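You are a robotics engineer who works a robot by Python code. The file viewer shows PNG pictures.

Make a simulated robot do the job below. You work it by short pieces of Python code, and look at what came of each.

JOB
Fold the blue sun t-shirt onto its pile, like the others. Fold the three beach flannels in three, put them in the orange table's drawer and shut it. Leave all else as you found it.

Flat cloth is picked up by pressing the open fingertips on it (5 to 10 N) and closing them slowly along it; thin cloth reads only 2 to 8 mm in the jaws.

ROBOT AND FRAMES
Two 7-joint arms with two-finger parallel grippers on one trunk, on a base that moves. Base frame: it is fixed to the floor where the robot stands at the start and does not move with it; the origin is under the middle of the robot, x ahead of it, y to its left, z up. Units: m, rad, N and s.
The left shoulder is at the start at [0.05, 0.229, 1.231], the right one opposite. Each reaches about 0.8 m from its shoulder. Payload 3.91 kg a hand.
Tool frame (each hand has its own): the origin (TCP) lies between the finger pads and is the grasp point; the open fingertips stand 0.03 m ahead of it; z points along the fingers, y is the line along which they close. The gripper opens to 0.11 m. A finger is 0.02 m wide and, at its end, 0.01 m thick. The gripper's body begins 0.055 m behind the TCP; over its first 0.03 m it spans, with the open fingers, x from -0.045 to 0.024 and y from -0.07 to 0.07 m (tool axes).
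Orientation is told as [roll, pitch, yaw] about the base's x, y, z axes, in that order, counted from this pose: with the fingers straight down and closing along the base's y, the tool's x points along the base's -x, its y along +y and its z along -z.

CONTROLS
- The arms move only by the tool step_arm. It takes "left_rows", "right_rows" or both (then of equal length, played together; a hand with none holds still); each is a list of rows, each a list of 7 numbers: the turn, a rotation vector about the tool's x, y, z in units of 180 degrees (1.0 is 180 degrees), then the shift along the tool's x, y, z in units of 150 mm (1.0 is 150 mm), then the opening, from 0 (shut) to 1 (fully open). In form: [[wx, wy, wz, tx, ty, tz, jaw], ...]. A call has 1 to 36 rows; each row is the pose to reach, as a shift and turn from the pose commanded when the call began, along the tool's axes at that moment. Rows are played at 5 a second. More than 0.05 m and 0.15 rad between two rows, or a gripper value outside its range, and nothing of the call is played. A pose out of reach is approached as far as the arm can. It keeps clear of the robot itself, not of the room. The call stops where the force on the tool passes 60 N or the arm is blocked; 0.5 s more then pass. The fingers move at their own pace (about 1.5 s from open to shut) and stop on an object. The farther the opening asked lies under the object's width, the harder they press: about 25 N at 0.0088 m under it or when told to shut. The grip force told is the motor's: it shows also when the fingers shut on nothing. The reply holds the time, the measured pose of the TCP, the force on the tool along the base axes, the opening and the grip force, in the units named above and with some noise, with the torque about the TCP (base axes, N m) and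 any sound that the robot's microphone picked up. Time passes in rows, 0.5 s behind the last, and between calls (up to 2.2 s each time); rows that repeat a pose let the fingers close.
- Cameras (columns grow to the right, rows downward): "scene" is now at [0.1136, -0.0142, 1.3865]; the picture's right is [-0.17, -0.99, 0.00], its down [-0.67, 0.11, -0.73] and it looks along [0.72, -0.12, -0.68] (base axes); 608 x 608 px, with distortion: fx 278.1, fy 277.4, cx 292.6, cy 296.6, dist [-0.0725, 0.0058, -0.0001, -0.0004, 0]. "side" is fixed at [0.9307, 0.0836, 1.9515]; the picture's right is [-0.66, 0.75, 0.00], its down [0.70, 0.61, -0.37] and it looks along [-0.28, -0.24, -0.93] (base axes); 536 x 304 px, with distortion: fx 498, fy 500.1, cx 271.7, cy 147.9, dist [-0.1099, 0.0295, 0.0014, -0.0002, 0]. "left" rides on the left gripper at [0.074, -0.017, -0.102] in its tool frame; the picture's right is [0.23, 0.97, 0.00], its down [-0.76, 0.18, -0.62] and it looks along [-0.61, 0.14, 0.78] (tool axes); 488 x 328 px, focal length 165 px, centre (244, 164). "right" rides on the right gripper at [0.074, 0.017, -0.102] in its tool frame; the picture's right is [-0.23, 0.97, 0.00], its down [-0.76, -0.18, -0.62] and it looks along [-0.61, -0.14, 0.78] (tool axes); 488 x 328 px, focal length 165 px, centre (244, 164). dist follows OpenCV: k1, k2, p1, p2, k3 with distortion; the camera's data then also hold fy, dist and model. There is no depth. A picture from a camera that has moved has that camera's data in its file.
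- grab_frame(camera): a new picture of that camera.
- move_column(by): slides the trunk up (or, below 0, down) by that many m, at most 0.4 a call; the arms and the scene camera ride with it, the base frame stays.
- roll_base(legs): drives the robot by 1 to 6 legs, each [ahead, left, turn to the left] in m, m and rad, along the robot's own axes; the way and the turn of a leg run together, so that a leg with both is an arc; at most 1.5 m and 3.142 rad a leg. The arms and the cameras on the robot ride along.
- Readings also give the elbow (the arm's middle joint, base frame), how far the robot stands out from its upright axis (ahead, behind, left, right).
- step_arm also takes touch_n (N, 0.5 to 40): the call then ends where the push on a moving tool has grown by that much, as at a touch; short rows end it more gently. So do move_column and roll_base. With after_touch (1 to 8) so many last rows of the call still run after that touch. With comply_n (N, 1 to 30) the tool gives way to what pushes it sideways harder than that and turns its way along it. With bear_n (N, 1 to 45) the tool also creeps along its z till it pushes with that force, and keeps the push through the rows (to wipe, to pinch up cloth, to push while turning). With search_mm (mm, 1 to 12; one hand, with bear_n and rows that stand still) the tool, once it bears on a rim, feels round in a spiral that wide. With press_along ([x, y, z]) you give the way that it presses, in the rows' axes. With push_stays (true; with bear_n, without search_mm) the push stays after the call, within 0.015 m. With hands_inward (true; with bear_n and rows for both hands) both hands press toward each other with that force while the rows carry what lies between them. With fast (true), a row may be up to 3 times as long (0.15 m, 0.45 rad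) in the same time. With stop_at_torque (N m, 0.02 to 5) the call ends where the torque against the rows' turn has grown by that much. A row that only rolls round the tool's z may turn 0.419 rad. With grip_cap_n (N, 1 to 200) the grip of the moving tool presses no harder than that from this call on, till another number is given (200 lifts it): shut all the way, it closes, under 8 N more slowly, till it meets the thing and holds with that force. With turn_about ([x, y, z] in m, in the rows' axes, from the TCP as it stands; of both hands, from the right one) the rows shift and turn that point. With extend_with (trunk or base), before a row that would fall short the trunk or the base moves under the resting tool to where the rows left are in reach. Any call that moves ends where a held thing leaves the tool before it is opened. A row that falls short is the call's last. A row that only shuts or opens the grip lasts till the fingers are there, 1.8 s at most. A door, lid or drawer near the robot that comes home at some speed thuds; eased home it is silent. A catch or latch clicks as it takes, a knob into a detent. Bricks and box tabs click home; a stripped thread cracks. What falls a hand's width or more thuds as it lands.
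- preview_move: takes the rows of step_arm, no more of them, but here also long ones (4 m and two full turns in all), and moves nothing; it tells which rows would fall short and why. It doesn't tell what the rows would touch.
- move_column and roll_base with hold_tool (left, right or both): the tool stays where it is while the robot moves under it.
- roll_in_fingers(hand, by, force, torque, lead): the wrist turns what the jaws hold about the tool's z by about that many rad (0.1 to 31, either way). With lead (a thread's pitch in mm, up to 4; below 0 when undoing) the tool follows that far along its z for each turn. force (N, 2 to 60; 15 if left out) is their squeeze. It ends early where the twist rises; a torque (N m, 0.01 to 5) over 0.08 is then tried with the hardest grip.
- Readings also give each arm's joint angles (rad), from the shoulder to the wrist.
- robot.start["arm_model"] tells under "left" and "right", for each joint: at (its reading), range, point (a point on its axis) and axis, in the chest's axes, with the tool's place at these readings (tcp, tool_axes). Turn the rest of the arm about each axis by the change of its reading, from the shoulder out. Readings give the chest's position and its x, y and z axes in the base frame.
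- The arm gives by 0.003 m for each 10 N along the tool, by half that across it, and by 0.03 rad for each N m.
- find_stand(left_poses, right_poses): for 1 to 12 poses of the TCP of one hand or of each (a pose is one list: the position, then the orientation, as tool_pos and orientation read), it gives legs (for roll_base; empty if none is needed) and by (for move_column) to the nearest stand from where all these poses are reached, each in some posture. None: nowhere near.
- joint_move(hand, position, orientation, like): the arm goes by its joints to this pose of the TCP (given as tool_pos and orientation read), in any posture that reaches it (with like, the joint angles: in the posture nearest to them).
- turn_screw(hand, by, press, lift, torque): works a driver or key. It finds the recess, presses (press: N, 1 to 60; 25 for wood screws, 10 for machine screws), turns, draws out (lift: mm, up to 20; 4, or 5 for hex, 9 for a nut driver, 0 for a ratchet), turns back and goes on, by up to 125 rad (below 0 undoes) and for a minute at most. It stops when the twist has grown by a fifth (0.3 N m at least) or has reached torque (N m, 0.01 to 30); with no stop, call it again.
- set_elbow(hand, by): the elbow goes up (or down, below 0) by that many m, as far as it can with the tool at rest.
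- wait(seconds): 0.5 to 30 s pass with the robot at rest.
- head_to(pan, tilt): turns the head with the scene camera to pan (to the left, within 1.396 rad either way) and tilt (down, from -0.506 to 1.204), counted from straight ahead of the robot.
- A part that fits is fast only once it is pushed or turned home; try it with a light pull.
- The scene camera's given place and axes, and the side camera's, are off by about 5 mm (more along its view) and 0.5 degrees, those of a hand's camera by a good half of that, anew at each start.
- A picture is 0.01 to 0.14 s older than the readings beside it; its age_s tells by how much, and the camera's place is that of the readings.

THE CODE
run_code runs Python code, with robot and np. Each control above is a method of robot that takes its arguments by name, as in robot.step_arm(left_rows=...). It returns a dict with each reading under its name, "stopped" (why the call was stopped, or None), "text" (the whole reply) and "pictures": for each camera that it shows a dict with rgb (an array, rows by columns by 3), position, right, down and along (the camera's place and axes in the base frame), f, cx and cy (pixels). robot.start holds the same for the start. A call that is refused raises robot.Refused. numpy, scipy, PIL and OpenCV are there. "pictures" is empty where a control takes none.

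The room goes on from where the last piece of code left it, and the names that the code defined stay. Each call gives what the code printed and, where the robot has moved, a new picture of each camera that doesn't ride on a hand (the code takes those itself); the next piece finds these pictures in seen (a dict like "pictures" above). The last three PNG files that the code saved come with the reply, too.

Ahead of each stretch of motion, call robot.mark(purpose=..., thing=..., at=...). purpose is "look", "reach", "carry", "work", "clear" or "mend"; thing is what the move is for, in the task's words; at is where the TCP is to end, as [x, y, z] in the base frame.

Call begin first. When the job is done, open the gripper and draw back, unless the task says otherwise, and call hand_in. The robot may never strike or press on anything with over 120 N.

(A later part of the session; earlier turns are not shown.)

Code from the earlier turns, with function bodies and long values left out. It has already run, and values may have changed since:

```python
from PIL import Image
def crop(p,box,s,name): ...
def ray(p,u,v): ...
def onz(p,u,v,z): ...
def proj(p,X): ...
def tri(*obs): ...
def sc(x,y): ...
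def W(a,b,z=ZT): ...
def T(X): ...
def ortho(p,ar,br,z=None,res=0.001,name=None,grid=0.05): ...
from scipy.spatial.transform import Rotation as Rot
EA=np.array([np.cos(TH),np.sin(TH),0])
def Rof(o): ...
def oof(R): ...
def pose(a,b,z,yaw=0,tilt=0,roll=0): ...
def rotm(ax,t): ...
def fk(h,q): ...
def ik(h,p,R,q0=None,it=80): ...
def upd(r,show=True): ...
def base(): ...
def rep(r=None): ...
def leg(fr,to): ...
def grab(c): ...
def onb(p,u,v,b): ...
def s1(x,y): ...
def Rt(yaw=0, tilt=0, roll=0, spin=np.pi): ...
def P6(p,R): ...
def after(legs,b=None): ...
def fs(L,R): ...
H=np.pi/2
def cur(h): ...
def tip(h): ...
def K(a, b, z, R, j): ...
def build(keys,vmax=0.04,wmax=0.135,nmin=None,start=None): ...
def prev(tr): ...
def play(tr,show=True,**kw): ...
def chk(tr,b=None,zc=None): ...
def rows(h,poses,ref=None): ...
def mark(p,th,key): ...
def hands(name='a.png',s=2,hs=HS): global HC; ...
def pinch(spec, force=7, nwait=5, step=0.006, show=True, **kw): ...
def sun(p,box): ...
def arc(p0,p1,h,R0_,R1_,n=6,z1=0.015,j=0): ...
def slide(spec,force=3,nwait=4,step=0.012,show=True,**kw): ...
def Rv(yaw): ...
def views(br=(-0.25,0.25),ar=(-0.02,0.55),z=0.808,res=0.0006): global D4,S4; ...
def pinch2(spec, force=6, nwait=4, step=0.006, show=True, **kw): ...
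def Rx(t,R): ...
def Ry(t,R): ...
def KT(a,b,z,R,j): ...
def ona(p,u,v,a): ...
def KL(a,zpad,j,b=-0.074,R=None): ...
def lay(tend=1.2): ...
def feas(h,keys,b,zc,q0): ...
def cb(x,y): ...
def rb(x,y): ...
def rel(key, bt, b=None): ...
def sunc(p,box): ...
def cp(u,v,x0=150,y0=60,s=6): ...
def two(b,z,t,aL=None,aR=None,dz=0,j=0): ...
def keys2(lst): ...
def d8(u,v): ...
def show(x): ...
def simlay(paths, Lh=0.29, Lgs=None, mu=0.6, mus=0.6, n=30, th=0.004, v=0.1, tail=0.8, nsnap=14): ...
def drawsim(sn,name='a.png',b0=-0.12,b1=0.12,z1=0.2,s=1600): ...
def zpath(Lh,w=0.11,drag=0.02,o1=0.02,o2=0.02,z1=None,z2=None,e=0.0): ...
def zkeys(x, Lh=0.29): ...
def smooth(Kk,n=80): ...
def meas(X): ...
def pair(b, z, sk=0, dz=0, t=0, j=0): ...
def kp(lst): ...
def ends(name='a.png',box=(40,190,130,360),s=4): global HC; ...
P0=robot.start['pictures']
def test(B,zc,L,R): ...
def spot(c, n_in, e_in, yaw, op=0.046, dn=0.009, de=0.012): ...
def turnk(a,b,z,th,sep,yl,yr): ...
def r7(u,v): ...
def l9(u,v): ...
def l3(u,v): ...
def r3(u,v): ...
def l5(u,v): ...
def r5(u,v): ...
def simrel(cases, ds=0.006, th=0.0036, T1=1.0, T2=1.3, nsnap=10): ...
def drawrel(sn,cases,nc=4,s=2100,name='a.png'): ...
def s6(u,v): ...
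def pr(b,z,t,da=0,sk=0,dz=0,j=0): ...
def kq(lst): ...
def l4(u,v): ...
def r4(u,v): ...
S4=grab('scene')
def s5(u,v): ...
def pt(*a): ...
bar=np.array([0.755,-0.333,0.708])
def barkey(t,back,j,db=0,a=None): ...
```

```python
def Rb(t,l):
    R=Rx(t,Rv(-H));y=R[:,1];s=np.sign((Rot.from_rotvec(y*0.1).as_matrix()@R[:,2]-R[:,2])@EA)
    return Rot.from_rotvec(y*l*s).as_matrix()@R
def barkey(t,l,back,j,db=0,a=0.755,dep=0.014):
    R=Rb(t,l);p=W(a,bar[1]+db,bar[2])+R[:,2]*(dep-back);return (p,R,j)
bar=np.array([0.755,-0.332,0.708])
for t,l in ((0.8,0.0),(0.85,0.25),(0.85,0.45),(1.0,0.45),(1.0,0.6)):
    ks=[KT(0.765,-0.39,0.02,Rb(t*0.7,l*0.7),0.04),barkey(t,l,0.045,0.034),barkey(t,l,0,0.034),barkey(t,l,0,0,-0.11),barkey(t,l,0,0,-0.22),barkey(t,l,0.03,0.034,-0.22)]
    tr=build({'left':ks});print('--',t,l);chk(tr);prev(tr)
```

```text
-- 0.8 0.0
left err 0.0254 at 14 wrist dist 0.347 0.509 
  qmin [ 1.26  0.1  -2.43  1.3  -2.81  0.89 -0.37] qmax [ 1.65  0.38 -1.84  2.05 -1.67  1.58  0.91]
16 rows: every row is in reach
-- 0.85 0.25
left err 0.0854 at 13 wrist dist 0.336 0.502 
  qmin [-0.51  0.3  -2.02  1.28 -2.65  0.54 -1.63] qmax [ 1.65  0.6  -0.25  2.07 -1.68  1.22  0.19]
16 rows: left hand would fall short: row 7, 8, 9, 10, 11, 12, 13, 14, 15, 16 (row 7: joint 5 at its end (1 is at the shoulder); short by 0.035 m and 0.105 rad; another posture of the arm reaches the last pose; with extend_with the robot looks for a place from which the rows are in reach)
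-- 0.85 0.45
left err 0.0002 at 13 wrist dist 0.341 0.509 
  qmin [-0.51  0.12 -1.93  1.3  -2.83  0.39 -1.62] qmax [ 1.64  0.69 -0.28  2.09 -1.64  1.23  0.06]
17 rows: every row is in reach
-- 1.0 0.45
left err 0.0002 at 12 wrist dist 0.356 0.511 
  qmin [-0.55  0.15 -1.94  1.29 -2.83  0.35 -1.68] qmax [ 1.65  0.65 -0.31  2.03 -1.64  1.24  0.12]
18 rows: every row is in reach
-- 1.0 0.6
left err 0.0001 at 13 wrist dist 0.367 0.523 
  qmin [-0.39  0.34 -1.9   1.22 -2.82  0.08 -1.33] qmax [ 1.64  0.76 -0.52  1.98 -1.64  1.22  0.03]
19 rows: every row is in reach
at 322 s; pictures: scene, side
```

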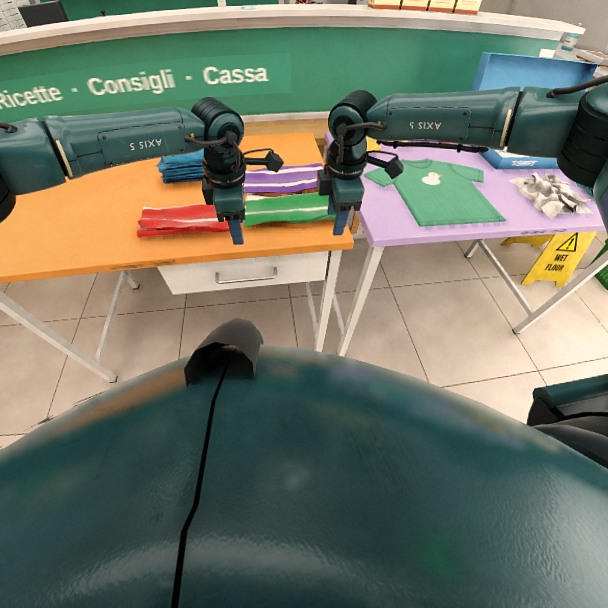

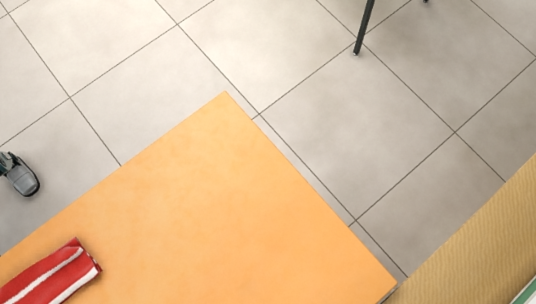

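```python
for t,l,zc,a in ((0.8,0,1.08,0.76),(0.85,0,1.08,0.76),(0.85,0,1.05,0.76),(0.8,0,1.15,0.80),(0.8,-0.15,1.15,0.78)):
    ks=[KT(0.775,-0.39,0.02,Rb(t*0.7,l*0.7),0.04),barkey(t,l,0.045,0.034,a=a),barkey(t,l,0,0.034,a=a),barkey(t,l,0,0,-0.11,a=a),barkey(t,l,0,0,-0.22,a=a),barkey(t,l,0.03,0.034,-0.22,a=a)]
    tr=build({'left':ks},vmax=0.02);print('--',t,l,zc,a);chk(tr,zc=zc)
# the right arm for comparison
ks=[KT(0.9,-0.39,0.02,Rb(0.56,0),0.04),barkey(0.8,0,0.045,0.034,a=0.81),barkey(0.8,0,0,0.034,a=0.81),barkey(0.8,0,0,0,-0.22,a=0.81)]
chk(build({'right':ks},vmax=0.02))
```

```text
-- 0.8 0 1.08 0.76
left err 0.0002 at 13 wrist dist 0.298 0.487 
  qmin [ 1.38  0.17 -2.39  1.43 -2.83  0.98 -0.44] qmax [ 1.75  0.39 -1.76  2.25 -1.56  1.66  0.87]
-- 0.85 0 1.08 0.76
left err 0.0002 at 13 wrist dist 0.3 0.486 
  qmin [ 1.4   0.09 -2.47  1.44 -2.83  1.01 -0.43] qmax [ 1.75  0.39 -1.77  2.25 -1.56  1.68  0.98]
-- 0.85 0 1.05 0.76
left err 0.0002 at 13 wrist dist 0.279 0.488 
  qmin [ 1.45  0.18 -2.36  1.42 -2.83  1.04 -0.45] qmax [ 1.8   0.41 -1.74  2.32 -1.53  1.74  0.86]
-- 0.8 0 1.15 0.8
left err 0.0001 at 14 wrist dist 0.37 0.525 
  qmin [ 1.24 -0.01 -2.46  1.2  -2.83  0.91 -0.41] qmax [ 1.64  0.36 -1.83  1.97 -1.65  1.58  0.94]
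-- 0.8 -0.15 1.15 0.78
left err 0.0001 at 0 wrist dist 0.381 0.532 
  qmin [ 1.17  0.05 -2.32  1.16 -2.82  1.03 -0.4 ] qmax [ 1.65  0.3  -1.84  1.93 -1.65  1.73  0.77]
right err 0.1191 at 27 wrist dist 0.416 0.547 
  qmin [ 0.83  0.02 -2.03  0.98 -2.78  0.97  2.57] qmax [ 1.72  0.52 -1.46  1.78 -1.57  1.45  2.95]
at 322 s; pictures: none, as the robot has not moved
```

```python
ks=[KT(0.782,-0.385,0.02,Rb(0.5,0),0.04),barkey(0.82,0,0.04,0.036,a=0.775)]
full=ks+[barkey(0.82,0,0,0.034,a=0.775),barkey(0.72,0,0,0,-0.11,a=0.775),barkey(0.55,0,0,0,-0.22,a=0.775),barkey(0.5,0,0.04,0.034,-0.22,a=0.775)]
tr=build({'left':full});chk(tr);pv=prev(tr)
if 'every row' in pv['text']:
    mark('reach',"orange table's drawer",ks[-1]);r=play(build({'left':ks},vmax=0.03,nmin=[4,4]))
    hands('a.png',2)
    S4=grab('scene');crop(S4,(150,200,350,330),6,'b.png')
```

```text
left err 0.0002 at 2 wrist dist 0.344 0.515 
  qmin [ 1.23  0.17 -2.2   1.27 -2.82  0.91 -0.35] qmax [ 1.64  0.32 -1.86  2.08 -1.7   1.39  0.56]
15 rows: every row is in reach
t 324.8 stopped None base [ 0.829 -0.915  1.566] chest z 1.1492
  left [ 0.7745 -0.3726  0.746 ] F [-0.3, 0.4, 0.1] w 0.0371 g 0.1 q [ 1.3   0.24 -2.14  1.46 -2.8   1.03  0.4 ]
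  right [ 0.9844 -0.364   0.9237] F [0.1, 0.1, -0.3] w 0.0507 g 0.0 q [ 1.72  0.51 -1.92  1.42 -1.48  1.26  2.46]
  > left joints allow a turn about the tool's z of: [3.665, -2.618] | stops so far: 1
at 325 s; pictures: scene, side, a.png, b.png
```

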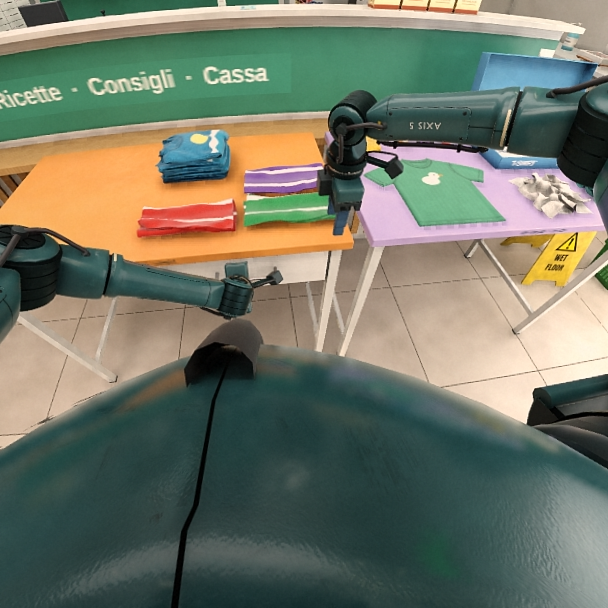

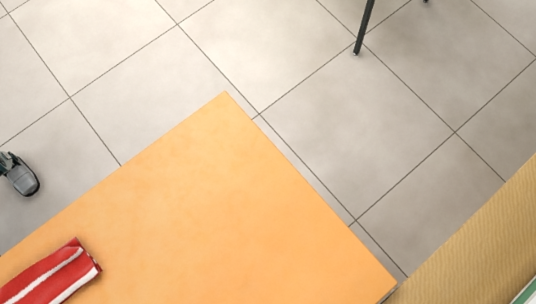

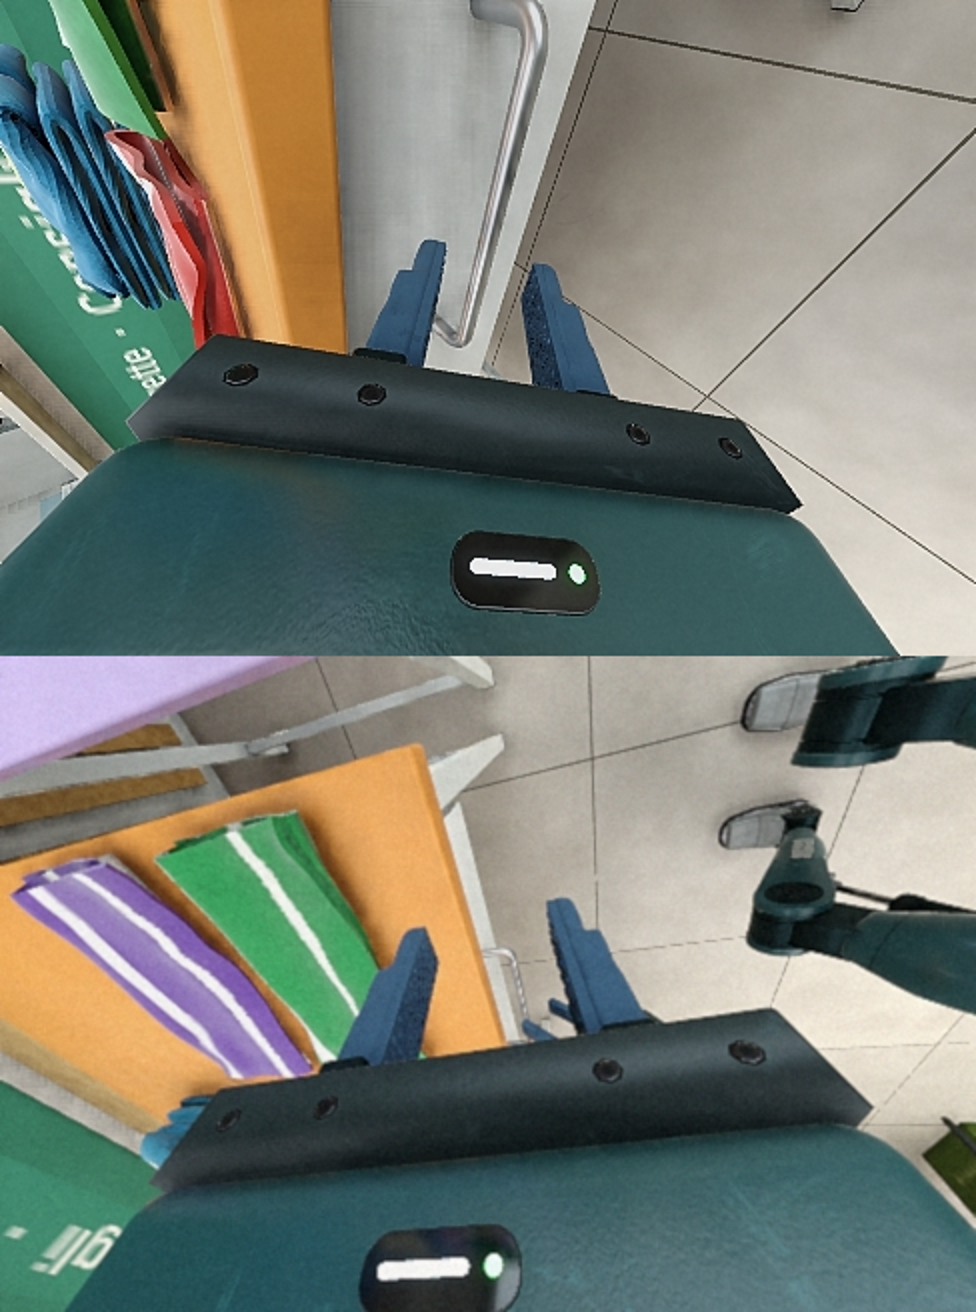

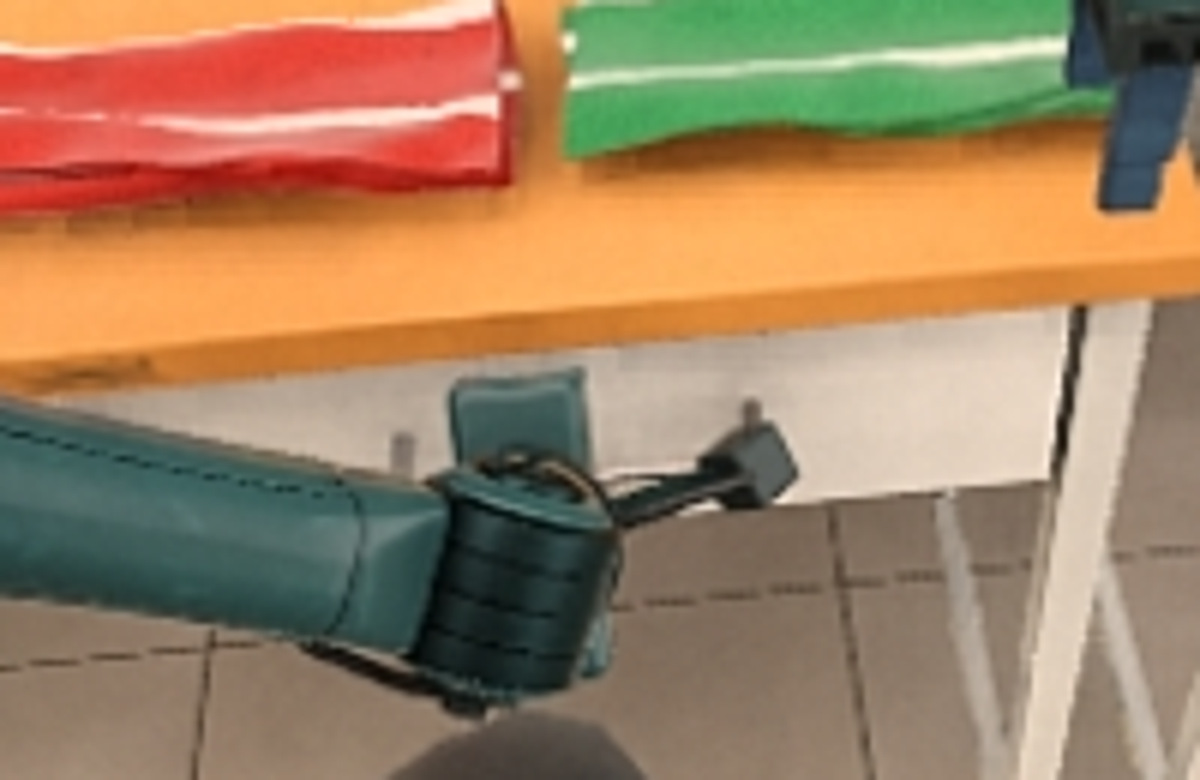

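```python
for u,v in ((522,100),(497,205),(470,320)):
    print([T(onb(HC['left'],u/2,v/2,b)) .round(4).tolist() if False else onb(HC['left'],u/2,v/2,b).round(4).tolist() for b in (-0.330,-0.334)])
print('foot',[onb(HC['left'],480/2,8/2,b).round(4).tolist() for b in (-0.293,-0.297,-0.301)])
print('bottom',[onb(HC['left'],560/2,130/2,b).round(4).tolist() for b in (-0.293,-0.297,-0.301)])
print(tip('left'))
```

```text
[[0.8408, -0.33, 0.7084], [0.8411, -0.334, 0.713]]
[[0.7988, -0.33, 0.7079], [0.8007, -0.334, 0.7125]]
[[0.7283, -0.33, 0.7068], [0.7329, -0.334, 0.7114]]
foot [[0.8652, -0.293, 0.705], [0.8647, -0.297, 0.7084], [0.8642, -0.301, 0.7119]]
bottom [[0.8268, -0.293, 0.6239], [0.8274, -0.297, 0.6297], [0.828, -0.301, 0.6354]]
[ 0.7744277  -0.35067375  0.7254897 ]
at 325 s; pictures: none, as the robot has not moved
```

```python
bar=np.array([0.775,-0.330,0.708])
k=barkey(0.82,0,0,0.030,a=0.775)
mark('reach',"orange table's drawer",k)
r=play(build({'left':[k]},vmax=0.014),touch_n=8)
if not r['stopped']:
    p,R=cur('left');r=play({'left':[(p,R,0.0)]})
hands('a.png',2,hs=['left'])
```

```text
t 327.1 stopped None base [ 0.829 -0.915  1.566] chest z 1.1492
  left [ 0.776  -0.3411  0.7188] F [-0.4, 0.4, 0.1] w 0.0309 g 0.0 q [ 1.24  0.17 -2.13  1.24 -2.8   0.9   0.36]
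  right [ 0.9845 -0.364   0.9237] F [0.0, 0.0, -0.3] w 0.0507 g 0.2 q [ 1.72  0.51 -1.92  1.42 -1.48  1.26  2.46]
  > left joints allow a turn about the tool's z of: [3.665, -2.793] | stops so far: 1
t 328.2 stopped None base [ 0.829 -0.915  1.566] chest z 1.1491
  left [ 0.7748 -0.3422  0.7177] F [-1.3, -1.8, 0.1] w 0.0099 g 24.9 q [ 1.23  0.18 -2.13  1.25 -2.81  0.9   0.38]
  right [ 0.9844 -0.3639  0.9237] F [0.0, 0.1, -0.3] w 0.0507 g 0.1 q [ 1.72  0.51 -1.92  1.42 -1.48  1.26  2.46]
  > left joints allow a turn about the tool's z of: [3.665, -2.793] | stops so far: 1
at 328 s; pictures: scene, side, a.png
```

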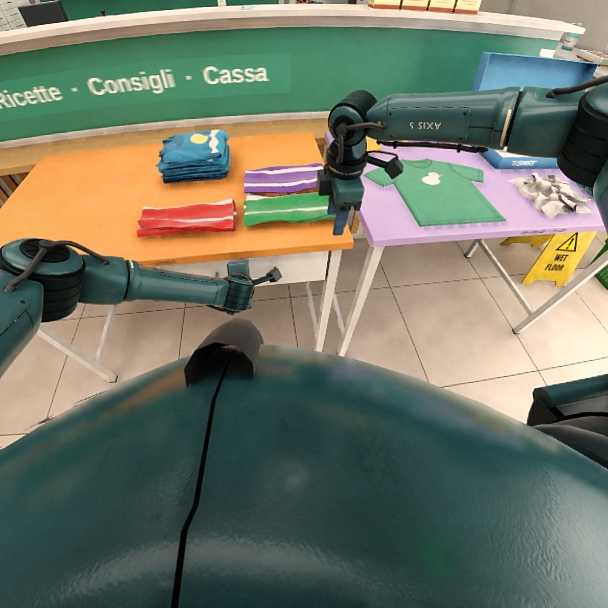

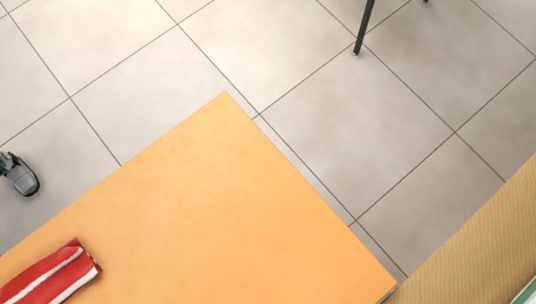

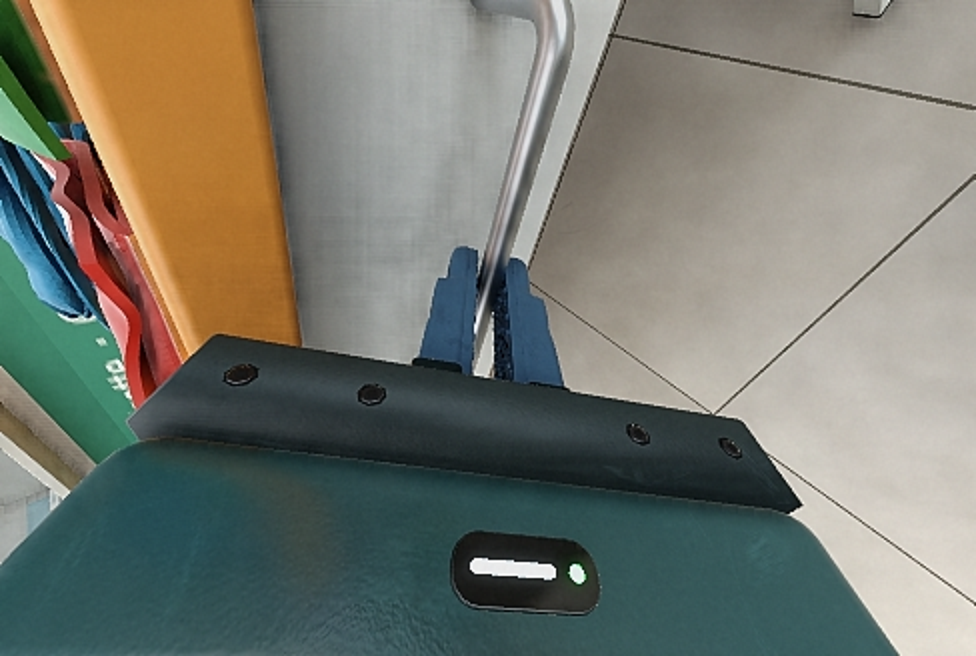

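```python
p,R=cur('left');bp=T(p+0.016*R[:,2]);bar=np.array([bp[0],bp[1],bp[2]]);print(bar)
ks=[barkey(0.82,0,0,0,-0.012,a=bar[0]),barkey(0.73,0,0,0,-0.11,a=bar[0]),barkey(0.59,0,0,0,-0.21,a=bar[0]),barkey(0.58,0,0,0,-0.22,a=bar[0])]
mark('work',"orange table's drawer",ks[-1])
r=play(build({'left':ks},vmax=0.022,nmin=[2,5,5,2]),comply_n=10)
hands('a.png',2)
S4=grab('scene');crop(S4,(110,180,380,370),4.5,'b.png')
```

```text
[ 0.77478579 -0.33051541  0.70680832]
t 331.4 stopped None base [ 0.829 -0.915  1.566] chest z 1.1492
  left [ 0.7744 -0.5502  0.723 ] F [3.7, 13.3, 0.3] w 0.0099 g 25.3 q [ 1.17  0.32 -2.14  1.92 -2.83  1.37  0.51]
  right [ 0.9845 -0.3637  0.9232] F [-0.2, 0.1, -0.4] w 0.0507 g 0.0 q [ 1.72  0.51 -1.92  1.42 -1.48  1.26  2.46]
  > left joints allow a turn about the tool's z of: [3.84, -2.618] | stops so far: 1
at 331 s; pictures: scene, side, a.png, b.png
```

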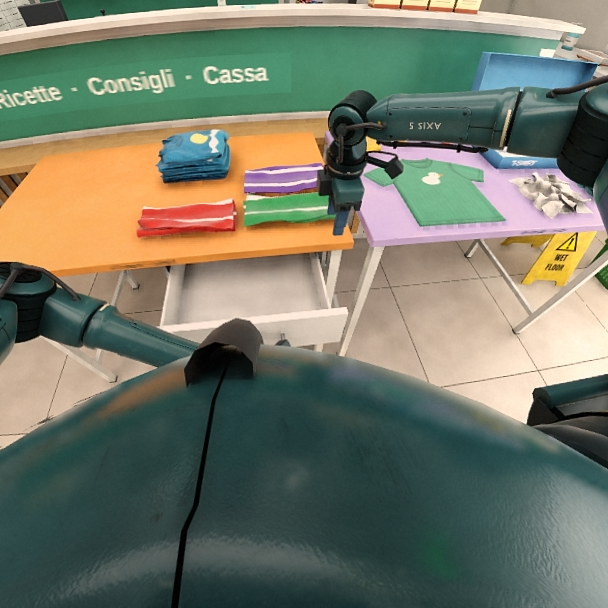

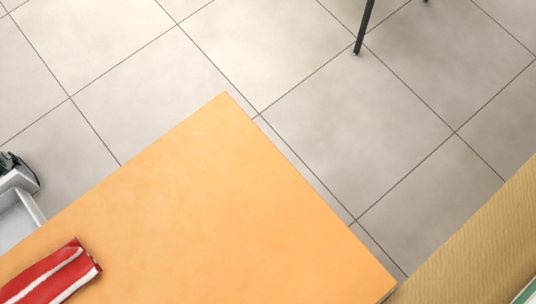

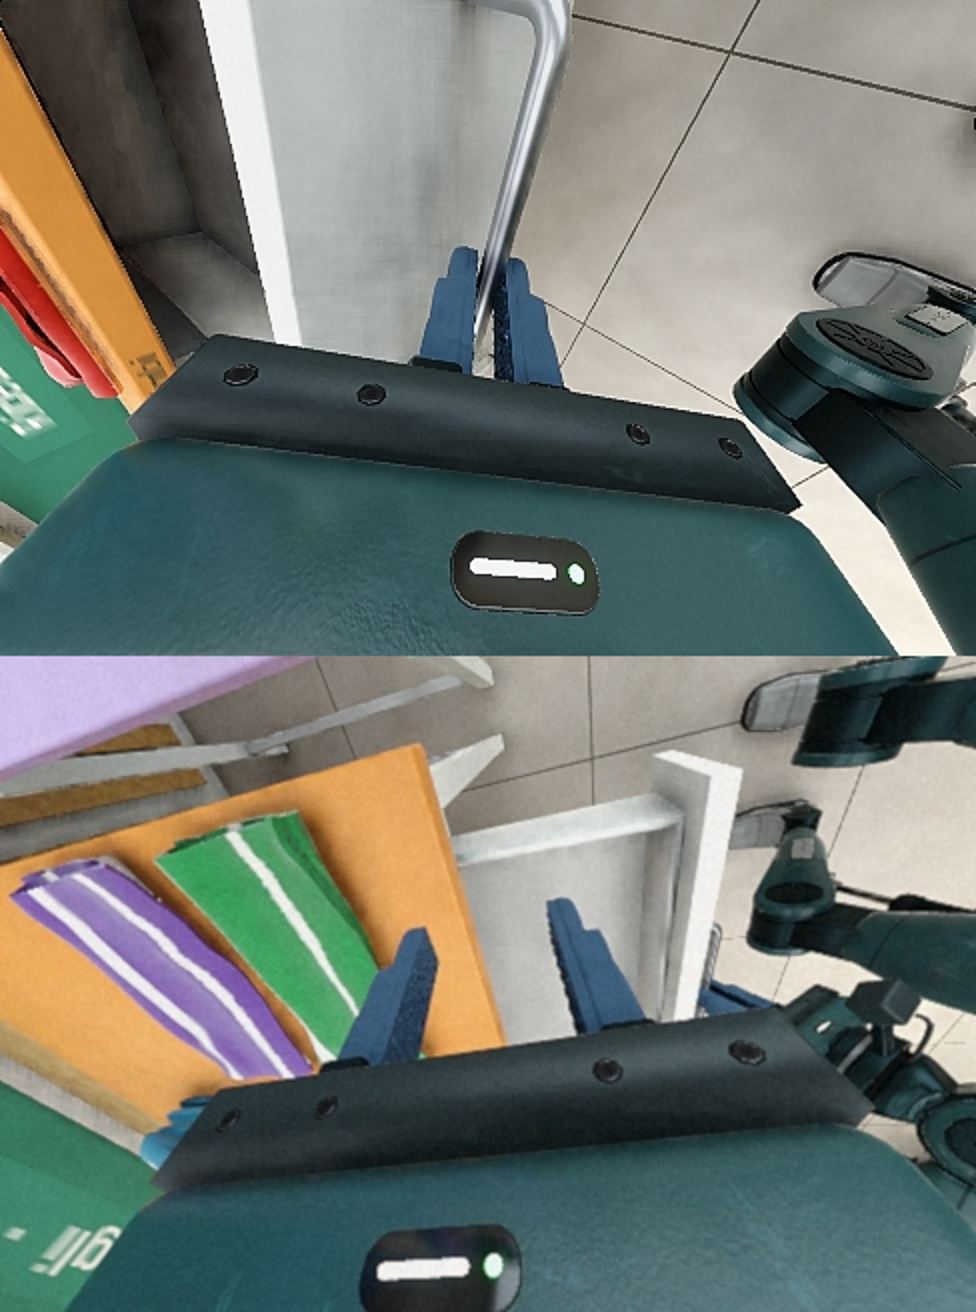

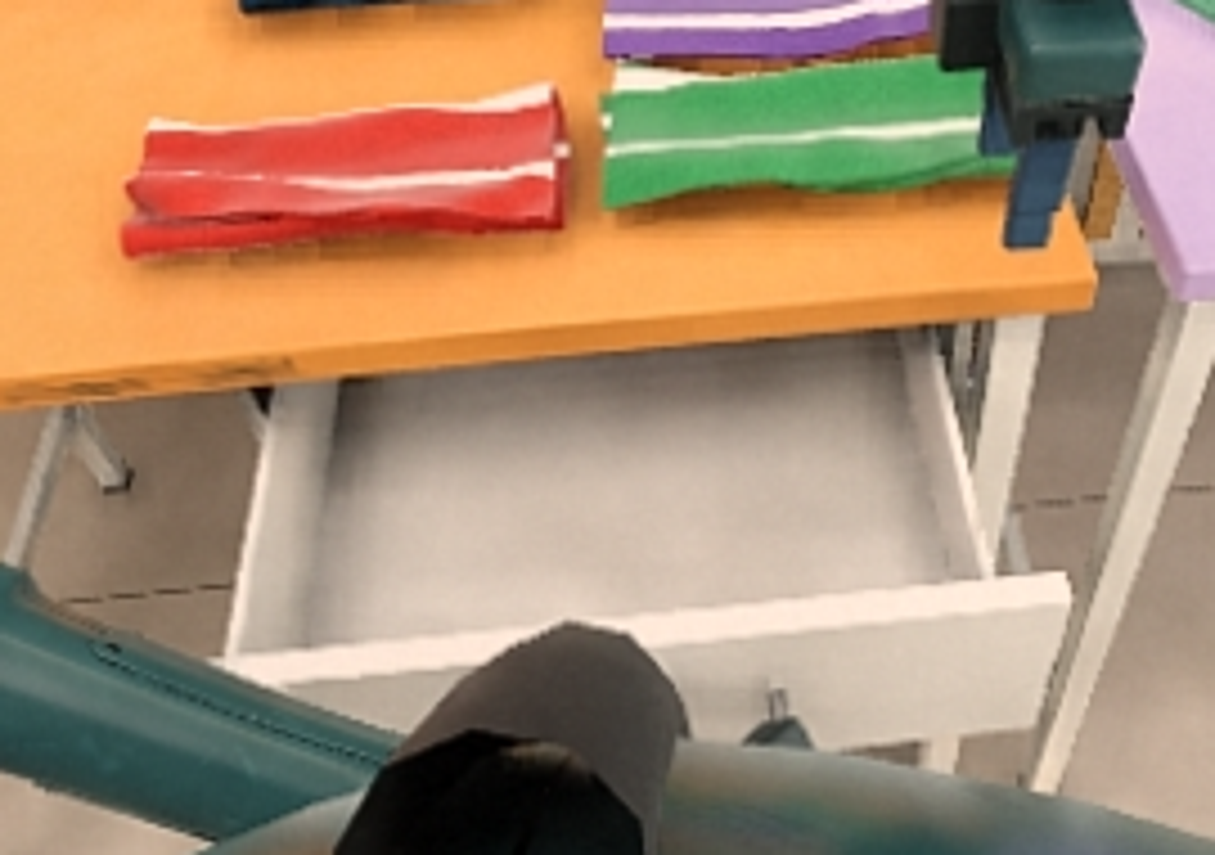

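```python
D4=grab('side');crop(D4,(0,140,90,270),8,'a.png');crop(HC['right'],(200,30,400,200),6,'b.png')
def s45(u,v): return (S4,110+u/4.5,180+v/4.5)
def r2(u,v): return (HC['right'],u/2,(v-656)/2)
print('panel top outer right',pt(s45(1070,600),r2(742,770)))
print('panel top inner right',pt(s45(1060,573),r2(712,778)))
print('panel top left cam',[onb(HC['left'],275/2,210/2,b).round(4).tolist() for b in (-0.508,)])
for z in (0.74,0.75,0.76):
    print(z,'left wall top',[T(onz(*s45(*uv),z)).round(3).tolist() for uv in [(272,390),(228,650)]],'right wall top',[T(onz(*s45(*uv),z)).round(3).tolist() for uv in [(930,345),(990,572)]])
for z in (0.645,0.655,0.665):
    print(z,'floor L',[T(onz(*s45(*uv),z)).round(3).tolist() for uv in [(338,385),(305,640)]],'floor R',[T(onz(*s45(*uv),z)).round(3).tolist() for uv in [(897,340),(950,580)]])
```

```text
panel top outer right (array([ 0.9999, -0.5071,  0.7749]), array([0.0031, 0.0031]))
panel top inner right (array([ 0.9989, -0.4911,  0.7747]), array([0.0033, 0.0033]))
panel top left cam [[0.8076, -0.508, 0.7736]]
0.74 left wall top [[0.574, -0.283, 0.74], [0.575, -0.463, 0.74]] right wall top [[0.967, -0.297, 0.74], [0.97, -0.463, 0.74]]
0.75 left wall top [[0.579, -0.293, 0.75], [0.58, -0.469, 0.75]] right wall top [[0.965, -0.306, 0.75], [0.968, -0.469, 0.75]]
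0.76 left wall top [[0.584, -0.303, 0.76], [0.585, -0.475, 0.76]] right wall top [[0.962, -0.316, 0.76], [0.965, -0.475, 0.76]]
0.645 floor L [[0.575, -0.194, 0.645], [0.576, -0.401, 0.645]] floor R [[0.967, -0.2, 0.645], [0.967, -0.405, 0.645]]
0.655 floor L [[0.579, -0.203, 0.655], [0.58, -0.407, 0.655]] floor R [[0.965, -0.21, 0.655], [0.965, -0.411, 0.655]]
0.665 floor L [[0.583, -0.213, 0.665], [0.584, -0.413, 0.665]] floor R [[0.963, -0.219, 0.665], [0.963, -0.418, 0.665]]
at 331 s; pictures: a.png, b.png
```

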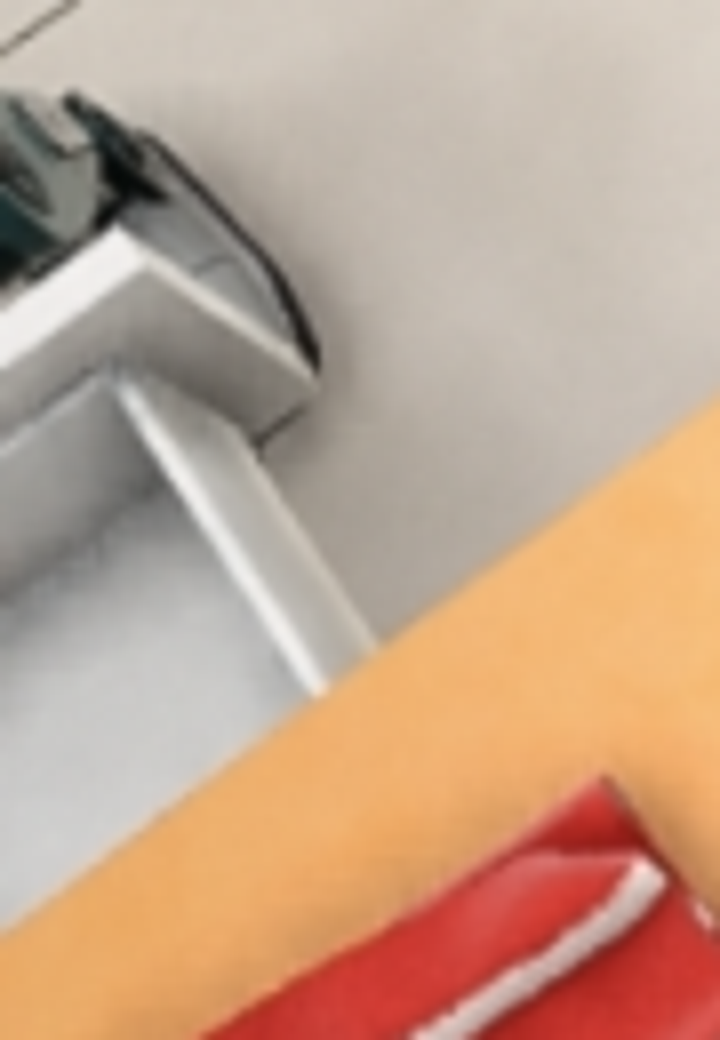

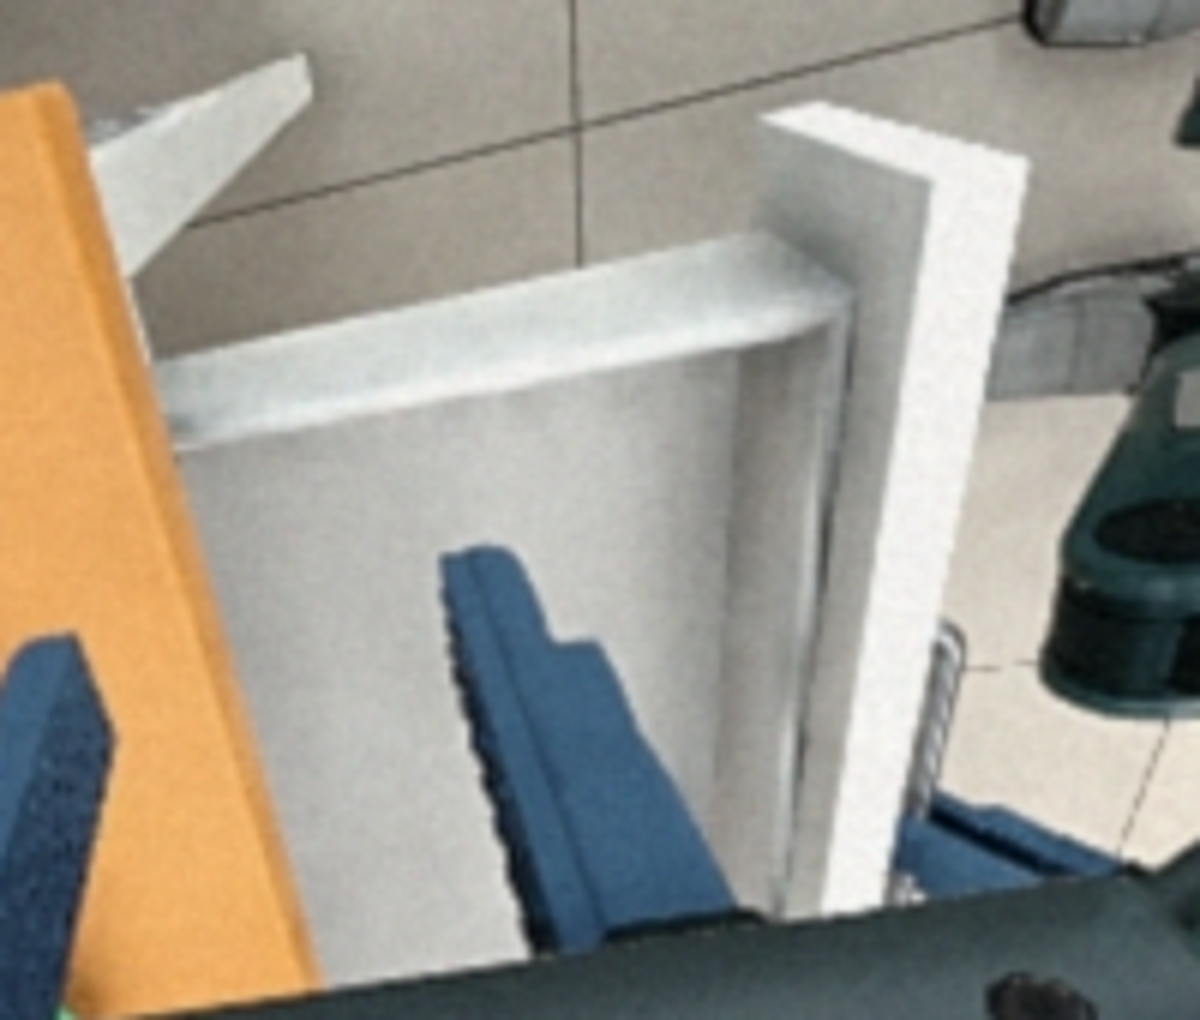

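```python
def r6(u,v): return (HC['right'],200+u/6,30+v/6)
def d8(u,v): return (D4,u/8,140+v/8)
for nm,uv in [('panel inner top',(932,182)),('panel inner bottom',(762,119)),('box top at panel',(853,295)),('box bottom outer at panel',(765,232))]:
    print(nm,onb(*r6(*uv),-0.491).round(4))
for b in (-0.491,-0.485,-0.48,-0.475): print('floor/front',b,onb(*r6(738,352),b).round(4),onb(*r6(715,750),b).round(4),'box front top inner',onb(*r6(828,325),b).round(4))
print('side: panel inner top',onb(*d8(146,262),-0.491).round(4),'bottom',onb(*d8(313,400),-0.491).round(4),'box top',onb(*d8(120,372),-0.491).round(4),'box bottom',onb(*d8(250,440),-0.491).round(4))
for b in (-0.491,-0.482): print('side floor',onb(*d8(165,490),b).round(4),onb(*d8(5,600),b).round(4))
```

```text
panel inner top [ 1.0032 -0.491   0.7766]
panel inner bottom [ 1.0031 -0.491   0.656 ]
box top at panel [ 0.9743 -0.491   0.7425]
box bottom outer at panel [ 0.975  -0.491   0.6669]
floor/front -0.491 [ 0.9342 -0.491   0.6457] [ 0.7633 -0.491   0.6473] box front top inner [ 0.9637 -0.491   0.7279]
floor/front -0.485 [ 0.9416 -0.485   0.6682] [ 0.781  -0.485   0.6697] box front top inner [ 0.9693 -0.485   0.7455]
floor/front -0.48 [ 0.9478 -0.48    0.687 ] [ 0.7957 -0.48    0.6884] box front top inner [ 0.9741 -0.48    0.7602]
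floor/front -0.475 [ 0.954  -0.475   0.7058] [ 0.8104 -0.475   0.7071] box front top inner [ 0.9788 -0.475   0.7749]
side: panel inner top [ 0.5465 -0.491   0.7693] bottom [ 0.5531 -0.491   0.6303] box top [ 0.5821 -0.491   0.7231] box bottom [ 0.5778 -0.491   0.6338]
side floor [ 0.6095 -0.491   0.6407] [ 0.6734 -0.491   0.6446]
side floor [ 0.6056 -0.482   0.657 ] [ 0.6687 -0.482   0.6608]
at 331 s; pictures: none, as the robot has not moved
```

```python
def fakecam(h,tp,R):
    c=dict(HC[h]);p0,R0=cur(h)
    for k in ('right','down','along'): c[k]=R@R0.T@np.array(HC[h][k])
    c['position']=W(*tp)+R@R0.T@(np.array(HC[h]['position'])-p0);return c
cL=fakecam('left',(0.8057,-0.1427,1.1558),Rv(-1.70))
print('hand cam lines (ahead of centre at height z; chest 1.15)')
for nm,uv in (('ring',(845,135)),('pelvis',(790,160)),('chest',(893,300)),('thigh L',(690,215))):
    print(nm,[(z,round(T(onz(cL,uv[0]/2,uv[1]/2,z))[1]+0.557,3)) for z in (0.6,0.7,0.8,0.9,1.0,1.1)])
print('side cam lines, shifted to chest 1.15')
for nm,uv in (('ring',(945,70)),('pelvis',(935,105))):
    print(nm,[(z,round(onz(P0['side'],uv[0]/2,uv[1]/2,z+0.081)[0],3)) for z in (0.6,0.7,0.8,0.9,1.0)])
```

```text
hand cam lines (ahead of centre at height z; chest 1.15)
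ring [(0.6, np.float64(-0.205)), (0.7, np.float64(-0.109)), (0.8, np.float64(-0.014)), (0.9, np.float64(0.081)), (1.0, np.float64(0.177)), (1.1, np.float64(0.272))]
pelvis [(0.6, np.float64(-0.136)), (0.7, np.float64(-0.051)), (0.8, np.float64(0.034)), (0.9, np.float64(0.119)), (1.0, np.float64(0.204)), (1.1, np.float64(0.289))]
chest [(0.6, np.float64(-0.584)), (0.7, np.float64(-0.431)), (0.8, np.float64(-0.278)), (0.9, np.float64(-0.124)), (1.0, np.float64(0.029)), (1.1, np.float64(0.182))]
thigh L [(0.6, np.float64(-0.004)), (0.7, np.float64(0.061)), (0.8, np.float64(0.126)), (0.9, np.float64(0.191)), (1.0, np.float64(0.255)), (1.1, np.float64(0.32))]
side cam lines, shifted to chest 1.15
ring [(0.6, np.float64(-0.137)), (0.7, np.float64(-0.053)), (0.8, np.float64(0.031)), (0.9, np.float64(0.115)), (1.0, np.float64(0.199))]
pelvis [(0.6, np.float64(-0.071)), (0.7, np.float64(0.008)), (0.8, np.float64(0.086)), (0.9, np.float64(0.165)), (1.0, np.float64(0.244))]
at 331 s; pictures: none, as the robot has not moved
```

```python
p,R=cur('left');bp=T(p+0.016*R[:,2]);bar=np.array(bp);print(bar)
k1=barkey(0.52,0,0,0,-0.026,a=bar[0])
ks=[barkey(0.52,0,0.002,0.03,-0.026,a=bar[0]),barkey(0.5,0,0.04,0.036,-0.026,a=bar[0]),KT(0.78,-0.565,0.015,Rb(0.35,0),0.045),KT(0.785,-0.46,0.085,Rb(0.22,0),0.046)]
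tr=build({'left':[k1]+ks},vmax=0.03);chk(tr);pv=prev(tr)
if 'every row' in pv['text']:
    mark('work',"orange table's drawer",k1);r=play(build({'left':[k1]},vmax=0.01),comply_n=10)
    print(T(cur('left')[0]+0.016*cur('left')[1][:,2]))
```

```text
[ 0.77437314 -0.54109041  0.70985825]
left err 0.0 at 12 wrist dist 0.312 0.403 
  qmin [ 1.16  0.34 -2.13  1.83 -2.76  1.37 -0.12] qmax [ 1.55  0.44 -1.7   2.2  -1.84  1.47  0.51]
13 rows: every row is in reach
t 332.6 stopped None base [ 0.829 -0.915  1.566] chest z 1.1492
  left [ 0.7741 -0.5754  0.7242] F [3.7, 11.8, -1.4] w 0.0099 g 25.0 q [ 1.16  0.34 -2.13  1.98 -2.75  1.37  0.49]
  right [ 0.9845 -0.3637  0.9235] F [-0.2, 0.2, -0.2] w 0.0507 g 0.1 q [ 1.72  0.51 -1.92  1.42 -1.48  1.26  2.46]
  > left joints allow a turn about the tool's z of: [3.84, -2.793] | stops so far: 1
[ 0.77417931 -0.56753307  0.71025965]
at 333 s; pictures: scene, side
```

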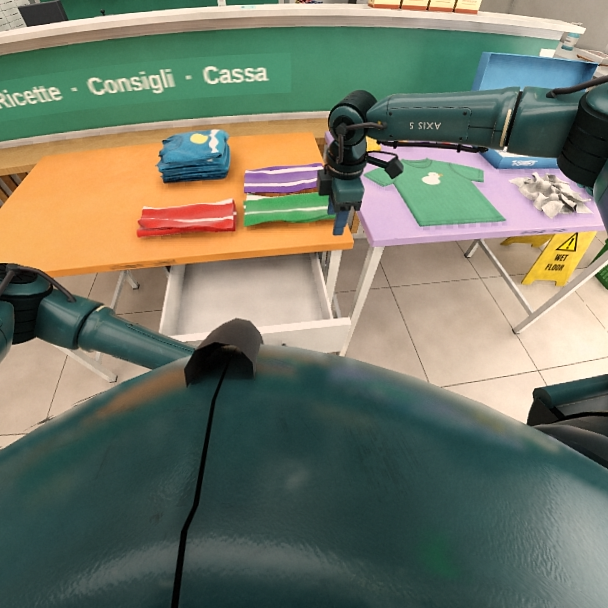

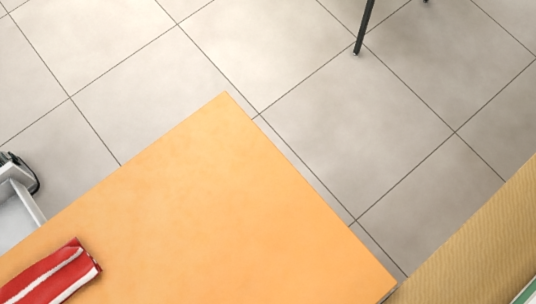

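```python
p,R=cur('left');bar=T(p+0.016*R[:,2])
RL=Rv(-1.57);RR=Rv(-1.45)
ksL=[barkey(0.52,0,0.001,0.026,0,a=bar[0]),barkey(0.5,0,0.04,0.028,0,a=bar[0]),KT(0.78,-0.565,0.015,Rb(0.35,0),0.04),KT(0.787,-0.45,0.085,Rx(0.2,RL),0.046)]
pr_,Rr_=cur('right');k0=(pr_+0.03*Rr_[:,2],Rr_,0.05)
ksR=[k0,k0,KT(0.988,-0.39,0.088,Rx(0.14,RR),0.048),KT(0.992,-0.45,0.082,Rx(0.2,RR),0.046)]
tr=build({'left':ksL,'right':ksR},vmax=0.03,nmin=[2,2,3,4]);chk(tr);pv=prev(tr)
if 'every row' in pv['text']:
    mark('clear',"orange table's drawer",ksL[-1]);r=play(tr)
    hands('a.png',2)
```

```text
left err 0.0 at 12 wrist dist 0.311 0.417 
  qmin [ 1.16  0.34 -2.13  1.77 -2.76  1.37 -0.16] qmax [ 1.55  0.44 -1.69  2.2  -1.81  1.48  0.5 ]
right err 0.0001 at 4 wrist dist 0.381 0.49 
  qmin [ 1.72  0.5  -1.99  1.42 -1.71  1.18  2.44] qmax [ 1.79  0.71 -1.92  1.93 -1.48  1.26  2.69]
13 rows: every row is in reach
t 336.0 stopped None base [ 0.829 -0.915  1.566] chest z 1.1493
  left [ 0.7906 -0.4602  0.9152] F [-0.2, -0.1, -0.1] w 0.0442 g 0.0 q [ 1.53  0.38 -1.67  1.75 -1.81  1.44 -0.18]
  right [ 0.9923 -0.4557  0.9162] F [-0.4, 0.0, -0.2] w 0.0476 g 0.1 q [ 1.78  0.72 -1.98  1.92 -1.71  1.19  2.68]
  > left joints allow a turn about the tool's z of: [2.793, -3.491] | right joints allow a turn about the tool's z of: [0.349, -5.585] | stops so far: 1
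at 336 s; pictures: scene, side, a.png
```

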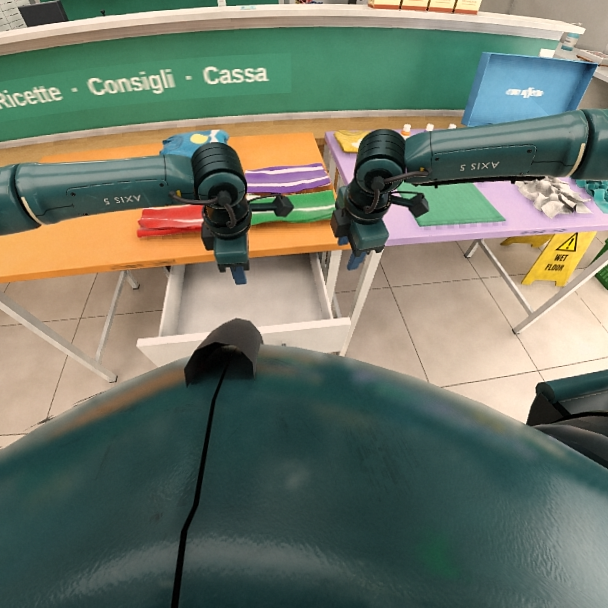

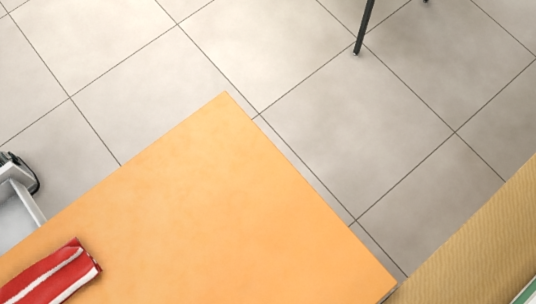

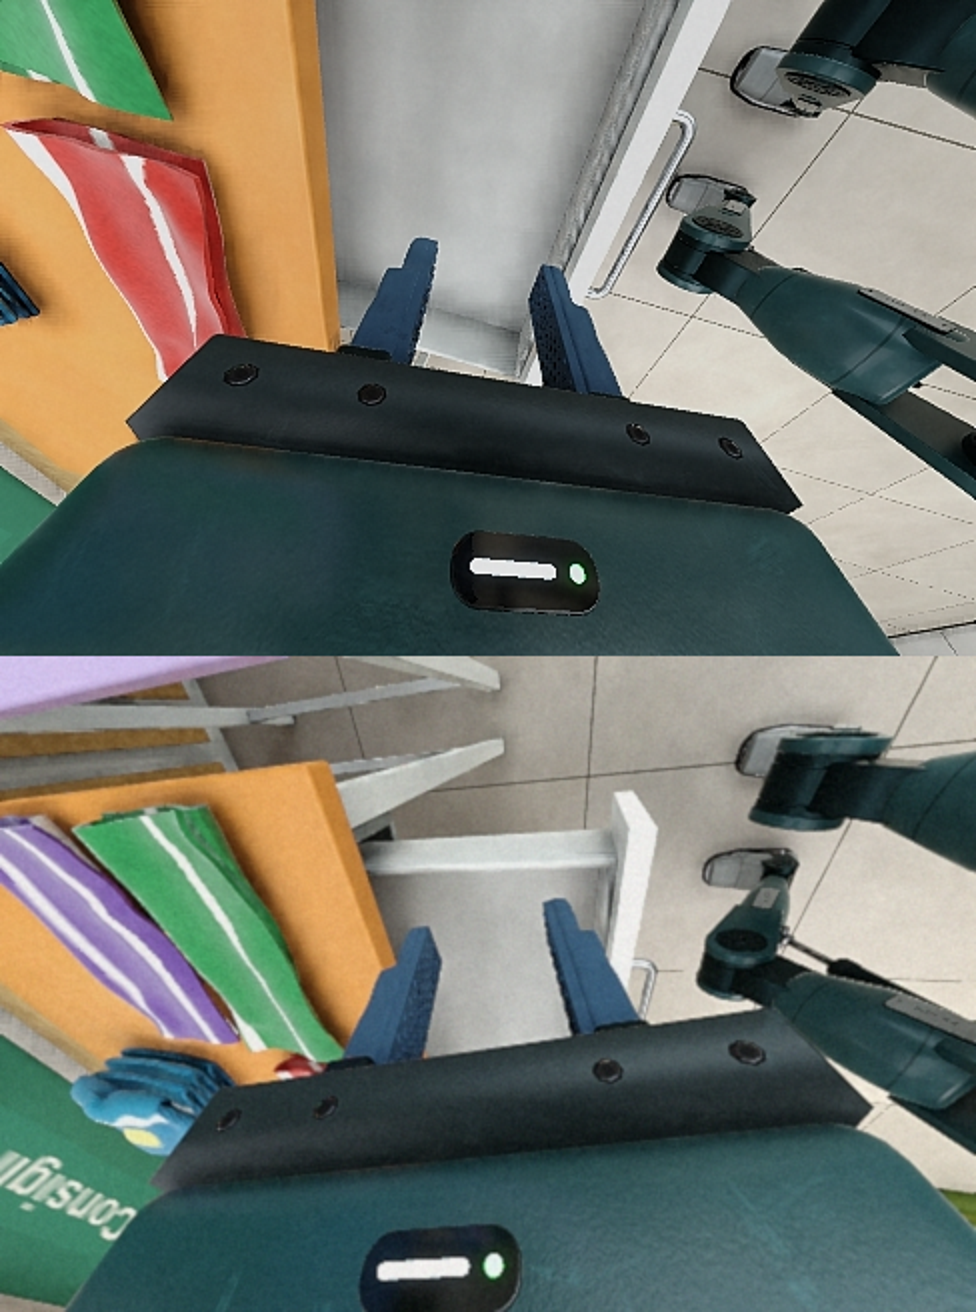

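```python
for a in (0.578,0.585,0.592): print(a,'floor',ona(HC['left'],470/2,318/2,a).round(4),'wall top',ona(HC['left'],470/2,361/2,a).round(4))
robot.mark(purpose='reach',thing='green beach flannel',at=[float(x) for x in W(0.82,-0.255,0.915)])
upd(robot.roll_base(legs=[leg(base(),(0.858,-0.712,H))]))
hands('a.png',2)
a=ortho(HC['left'],(0.76,0.92),(-0.30,-0.08),z=0.815,res=0.00025,grid=0.02)
b=ortho(HC['right'],(0.92,1.08),(-0.30,-0.08),z=0.811,res=0.00025,grid=0.02)
Image.fromarray(np.vstack([b,a])).save('b.png')
```

```text
0.578 floor [ 0.578  -0.4295  0.6395] wall top [ 0.578  -0.4486  0.7238]
0.585 floor [ 0.585  -0.4303  0.6487] wall top [ 0.585  -0.4489  0.731 ]
0.592 floor [ 0.592  -0.4311  0.6579] wall top [ 0.592  -0.4492  0.7381]
t 342.3 stopped None base [ 0.859 -0.713  1.571] chest z 1.1493
  left [ 0.817  -0.2592  0.9152] F [-0.2, 0.3, 0.0] w 0.0442 g 0.1 q [ 1.53  0.38 -1.67  1.75 -1.81  1.44 -0.18]
  right [ 1.019  -0.2542  0.9162] F [0.0, 0.4, -0.3] w 0.0476 g 0.1 q [ 1.78  0.72 -1.98  1.92 -1.71  1.19  2.68]
  > the trunk leant on something, up to 16 N | stops so far: 1
at 342 s; pictures: scene, side, a.png, b.png
```

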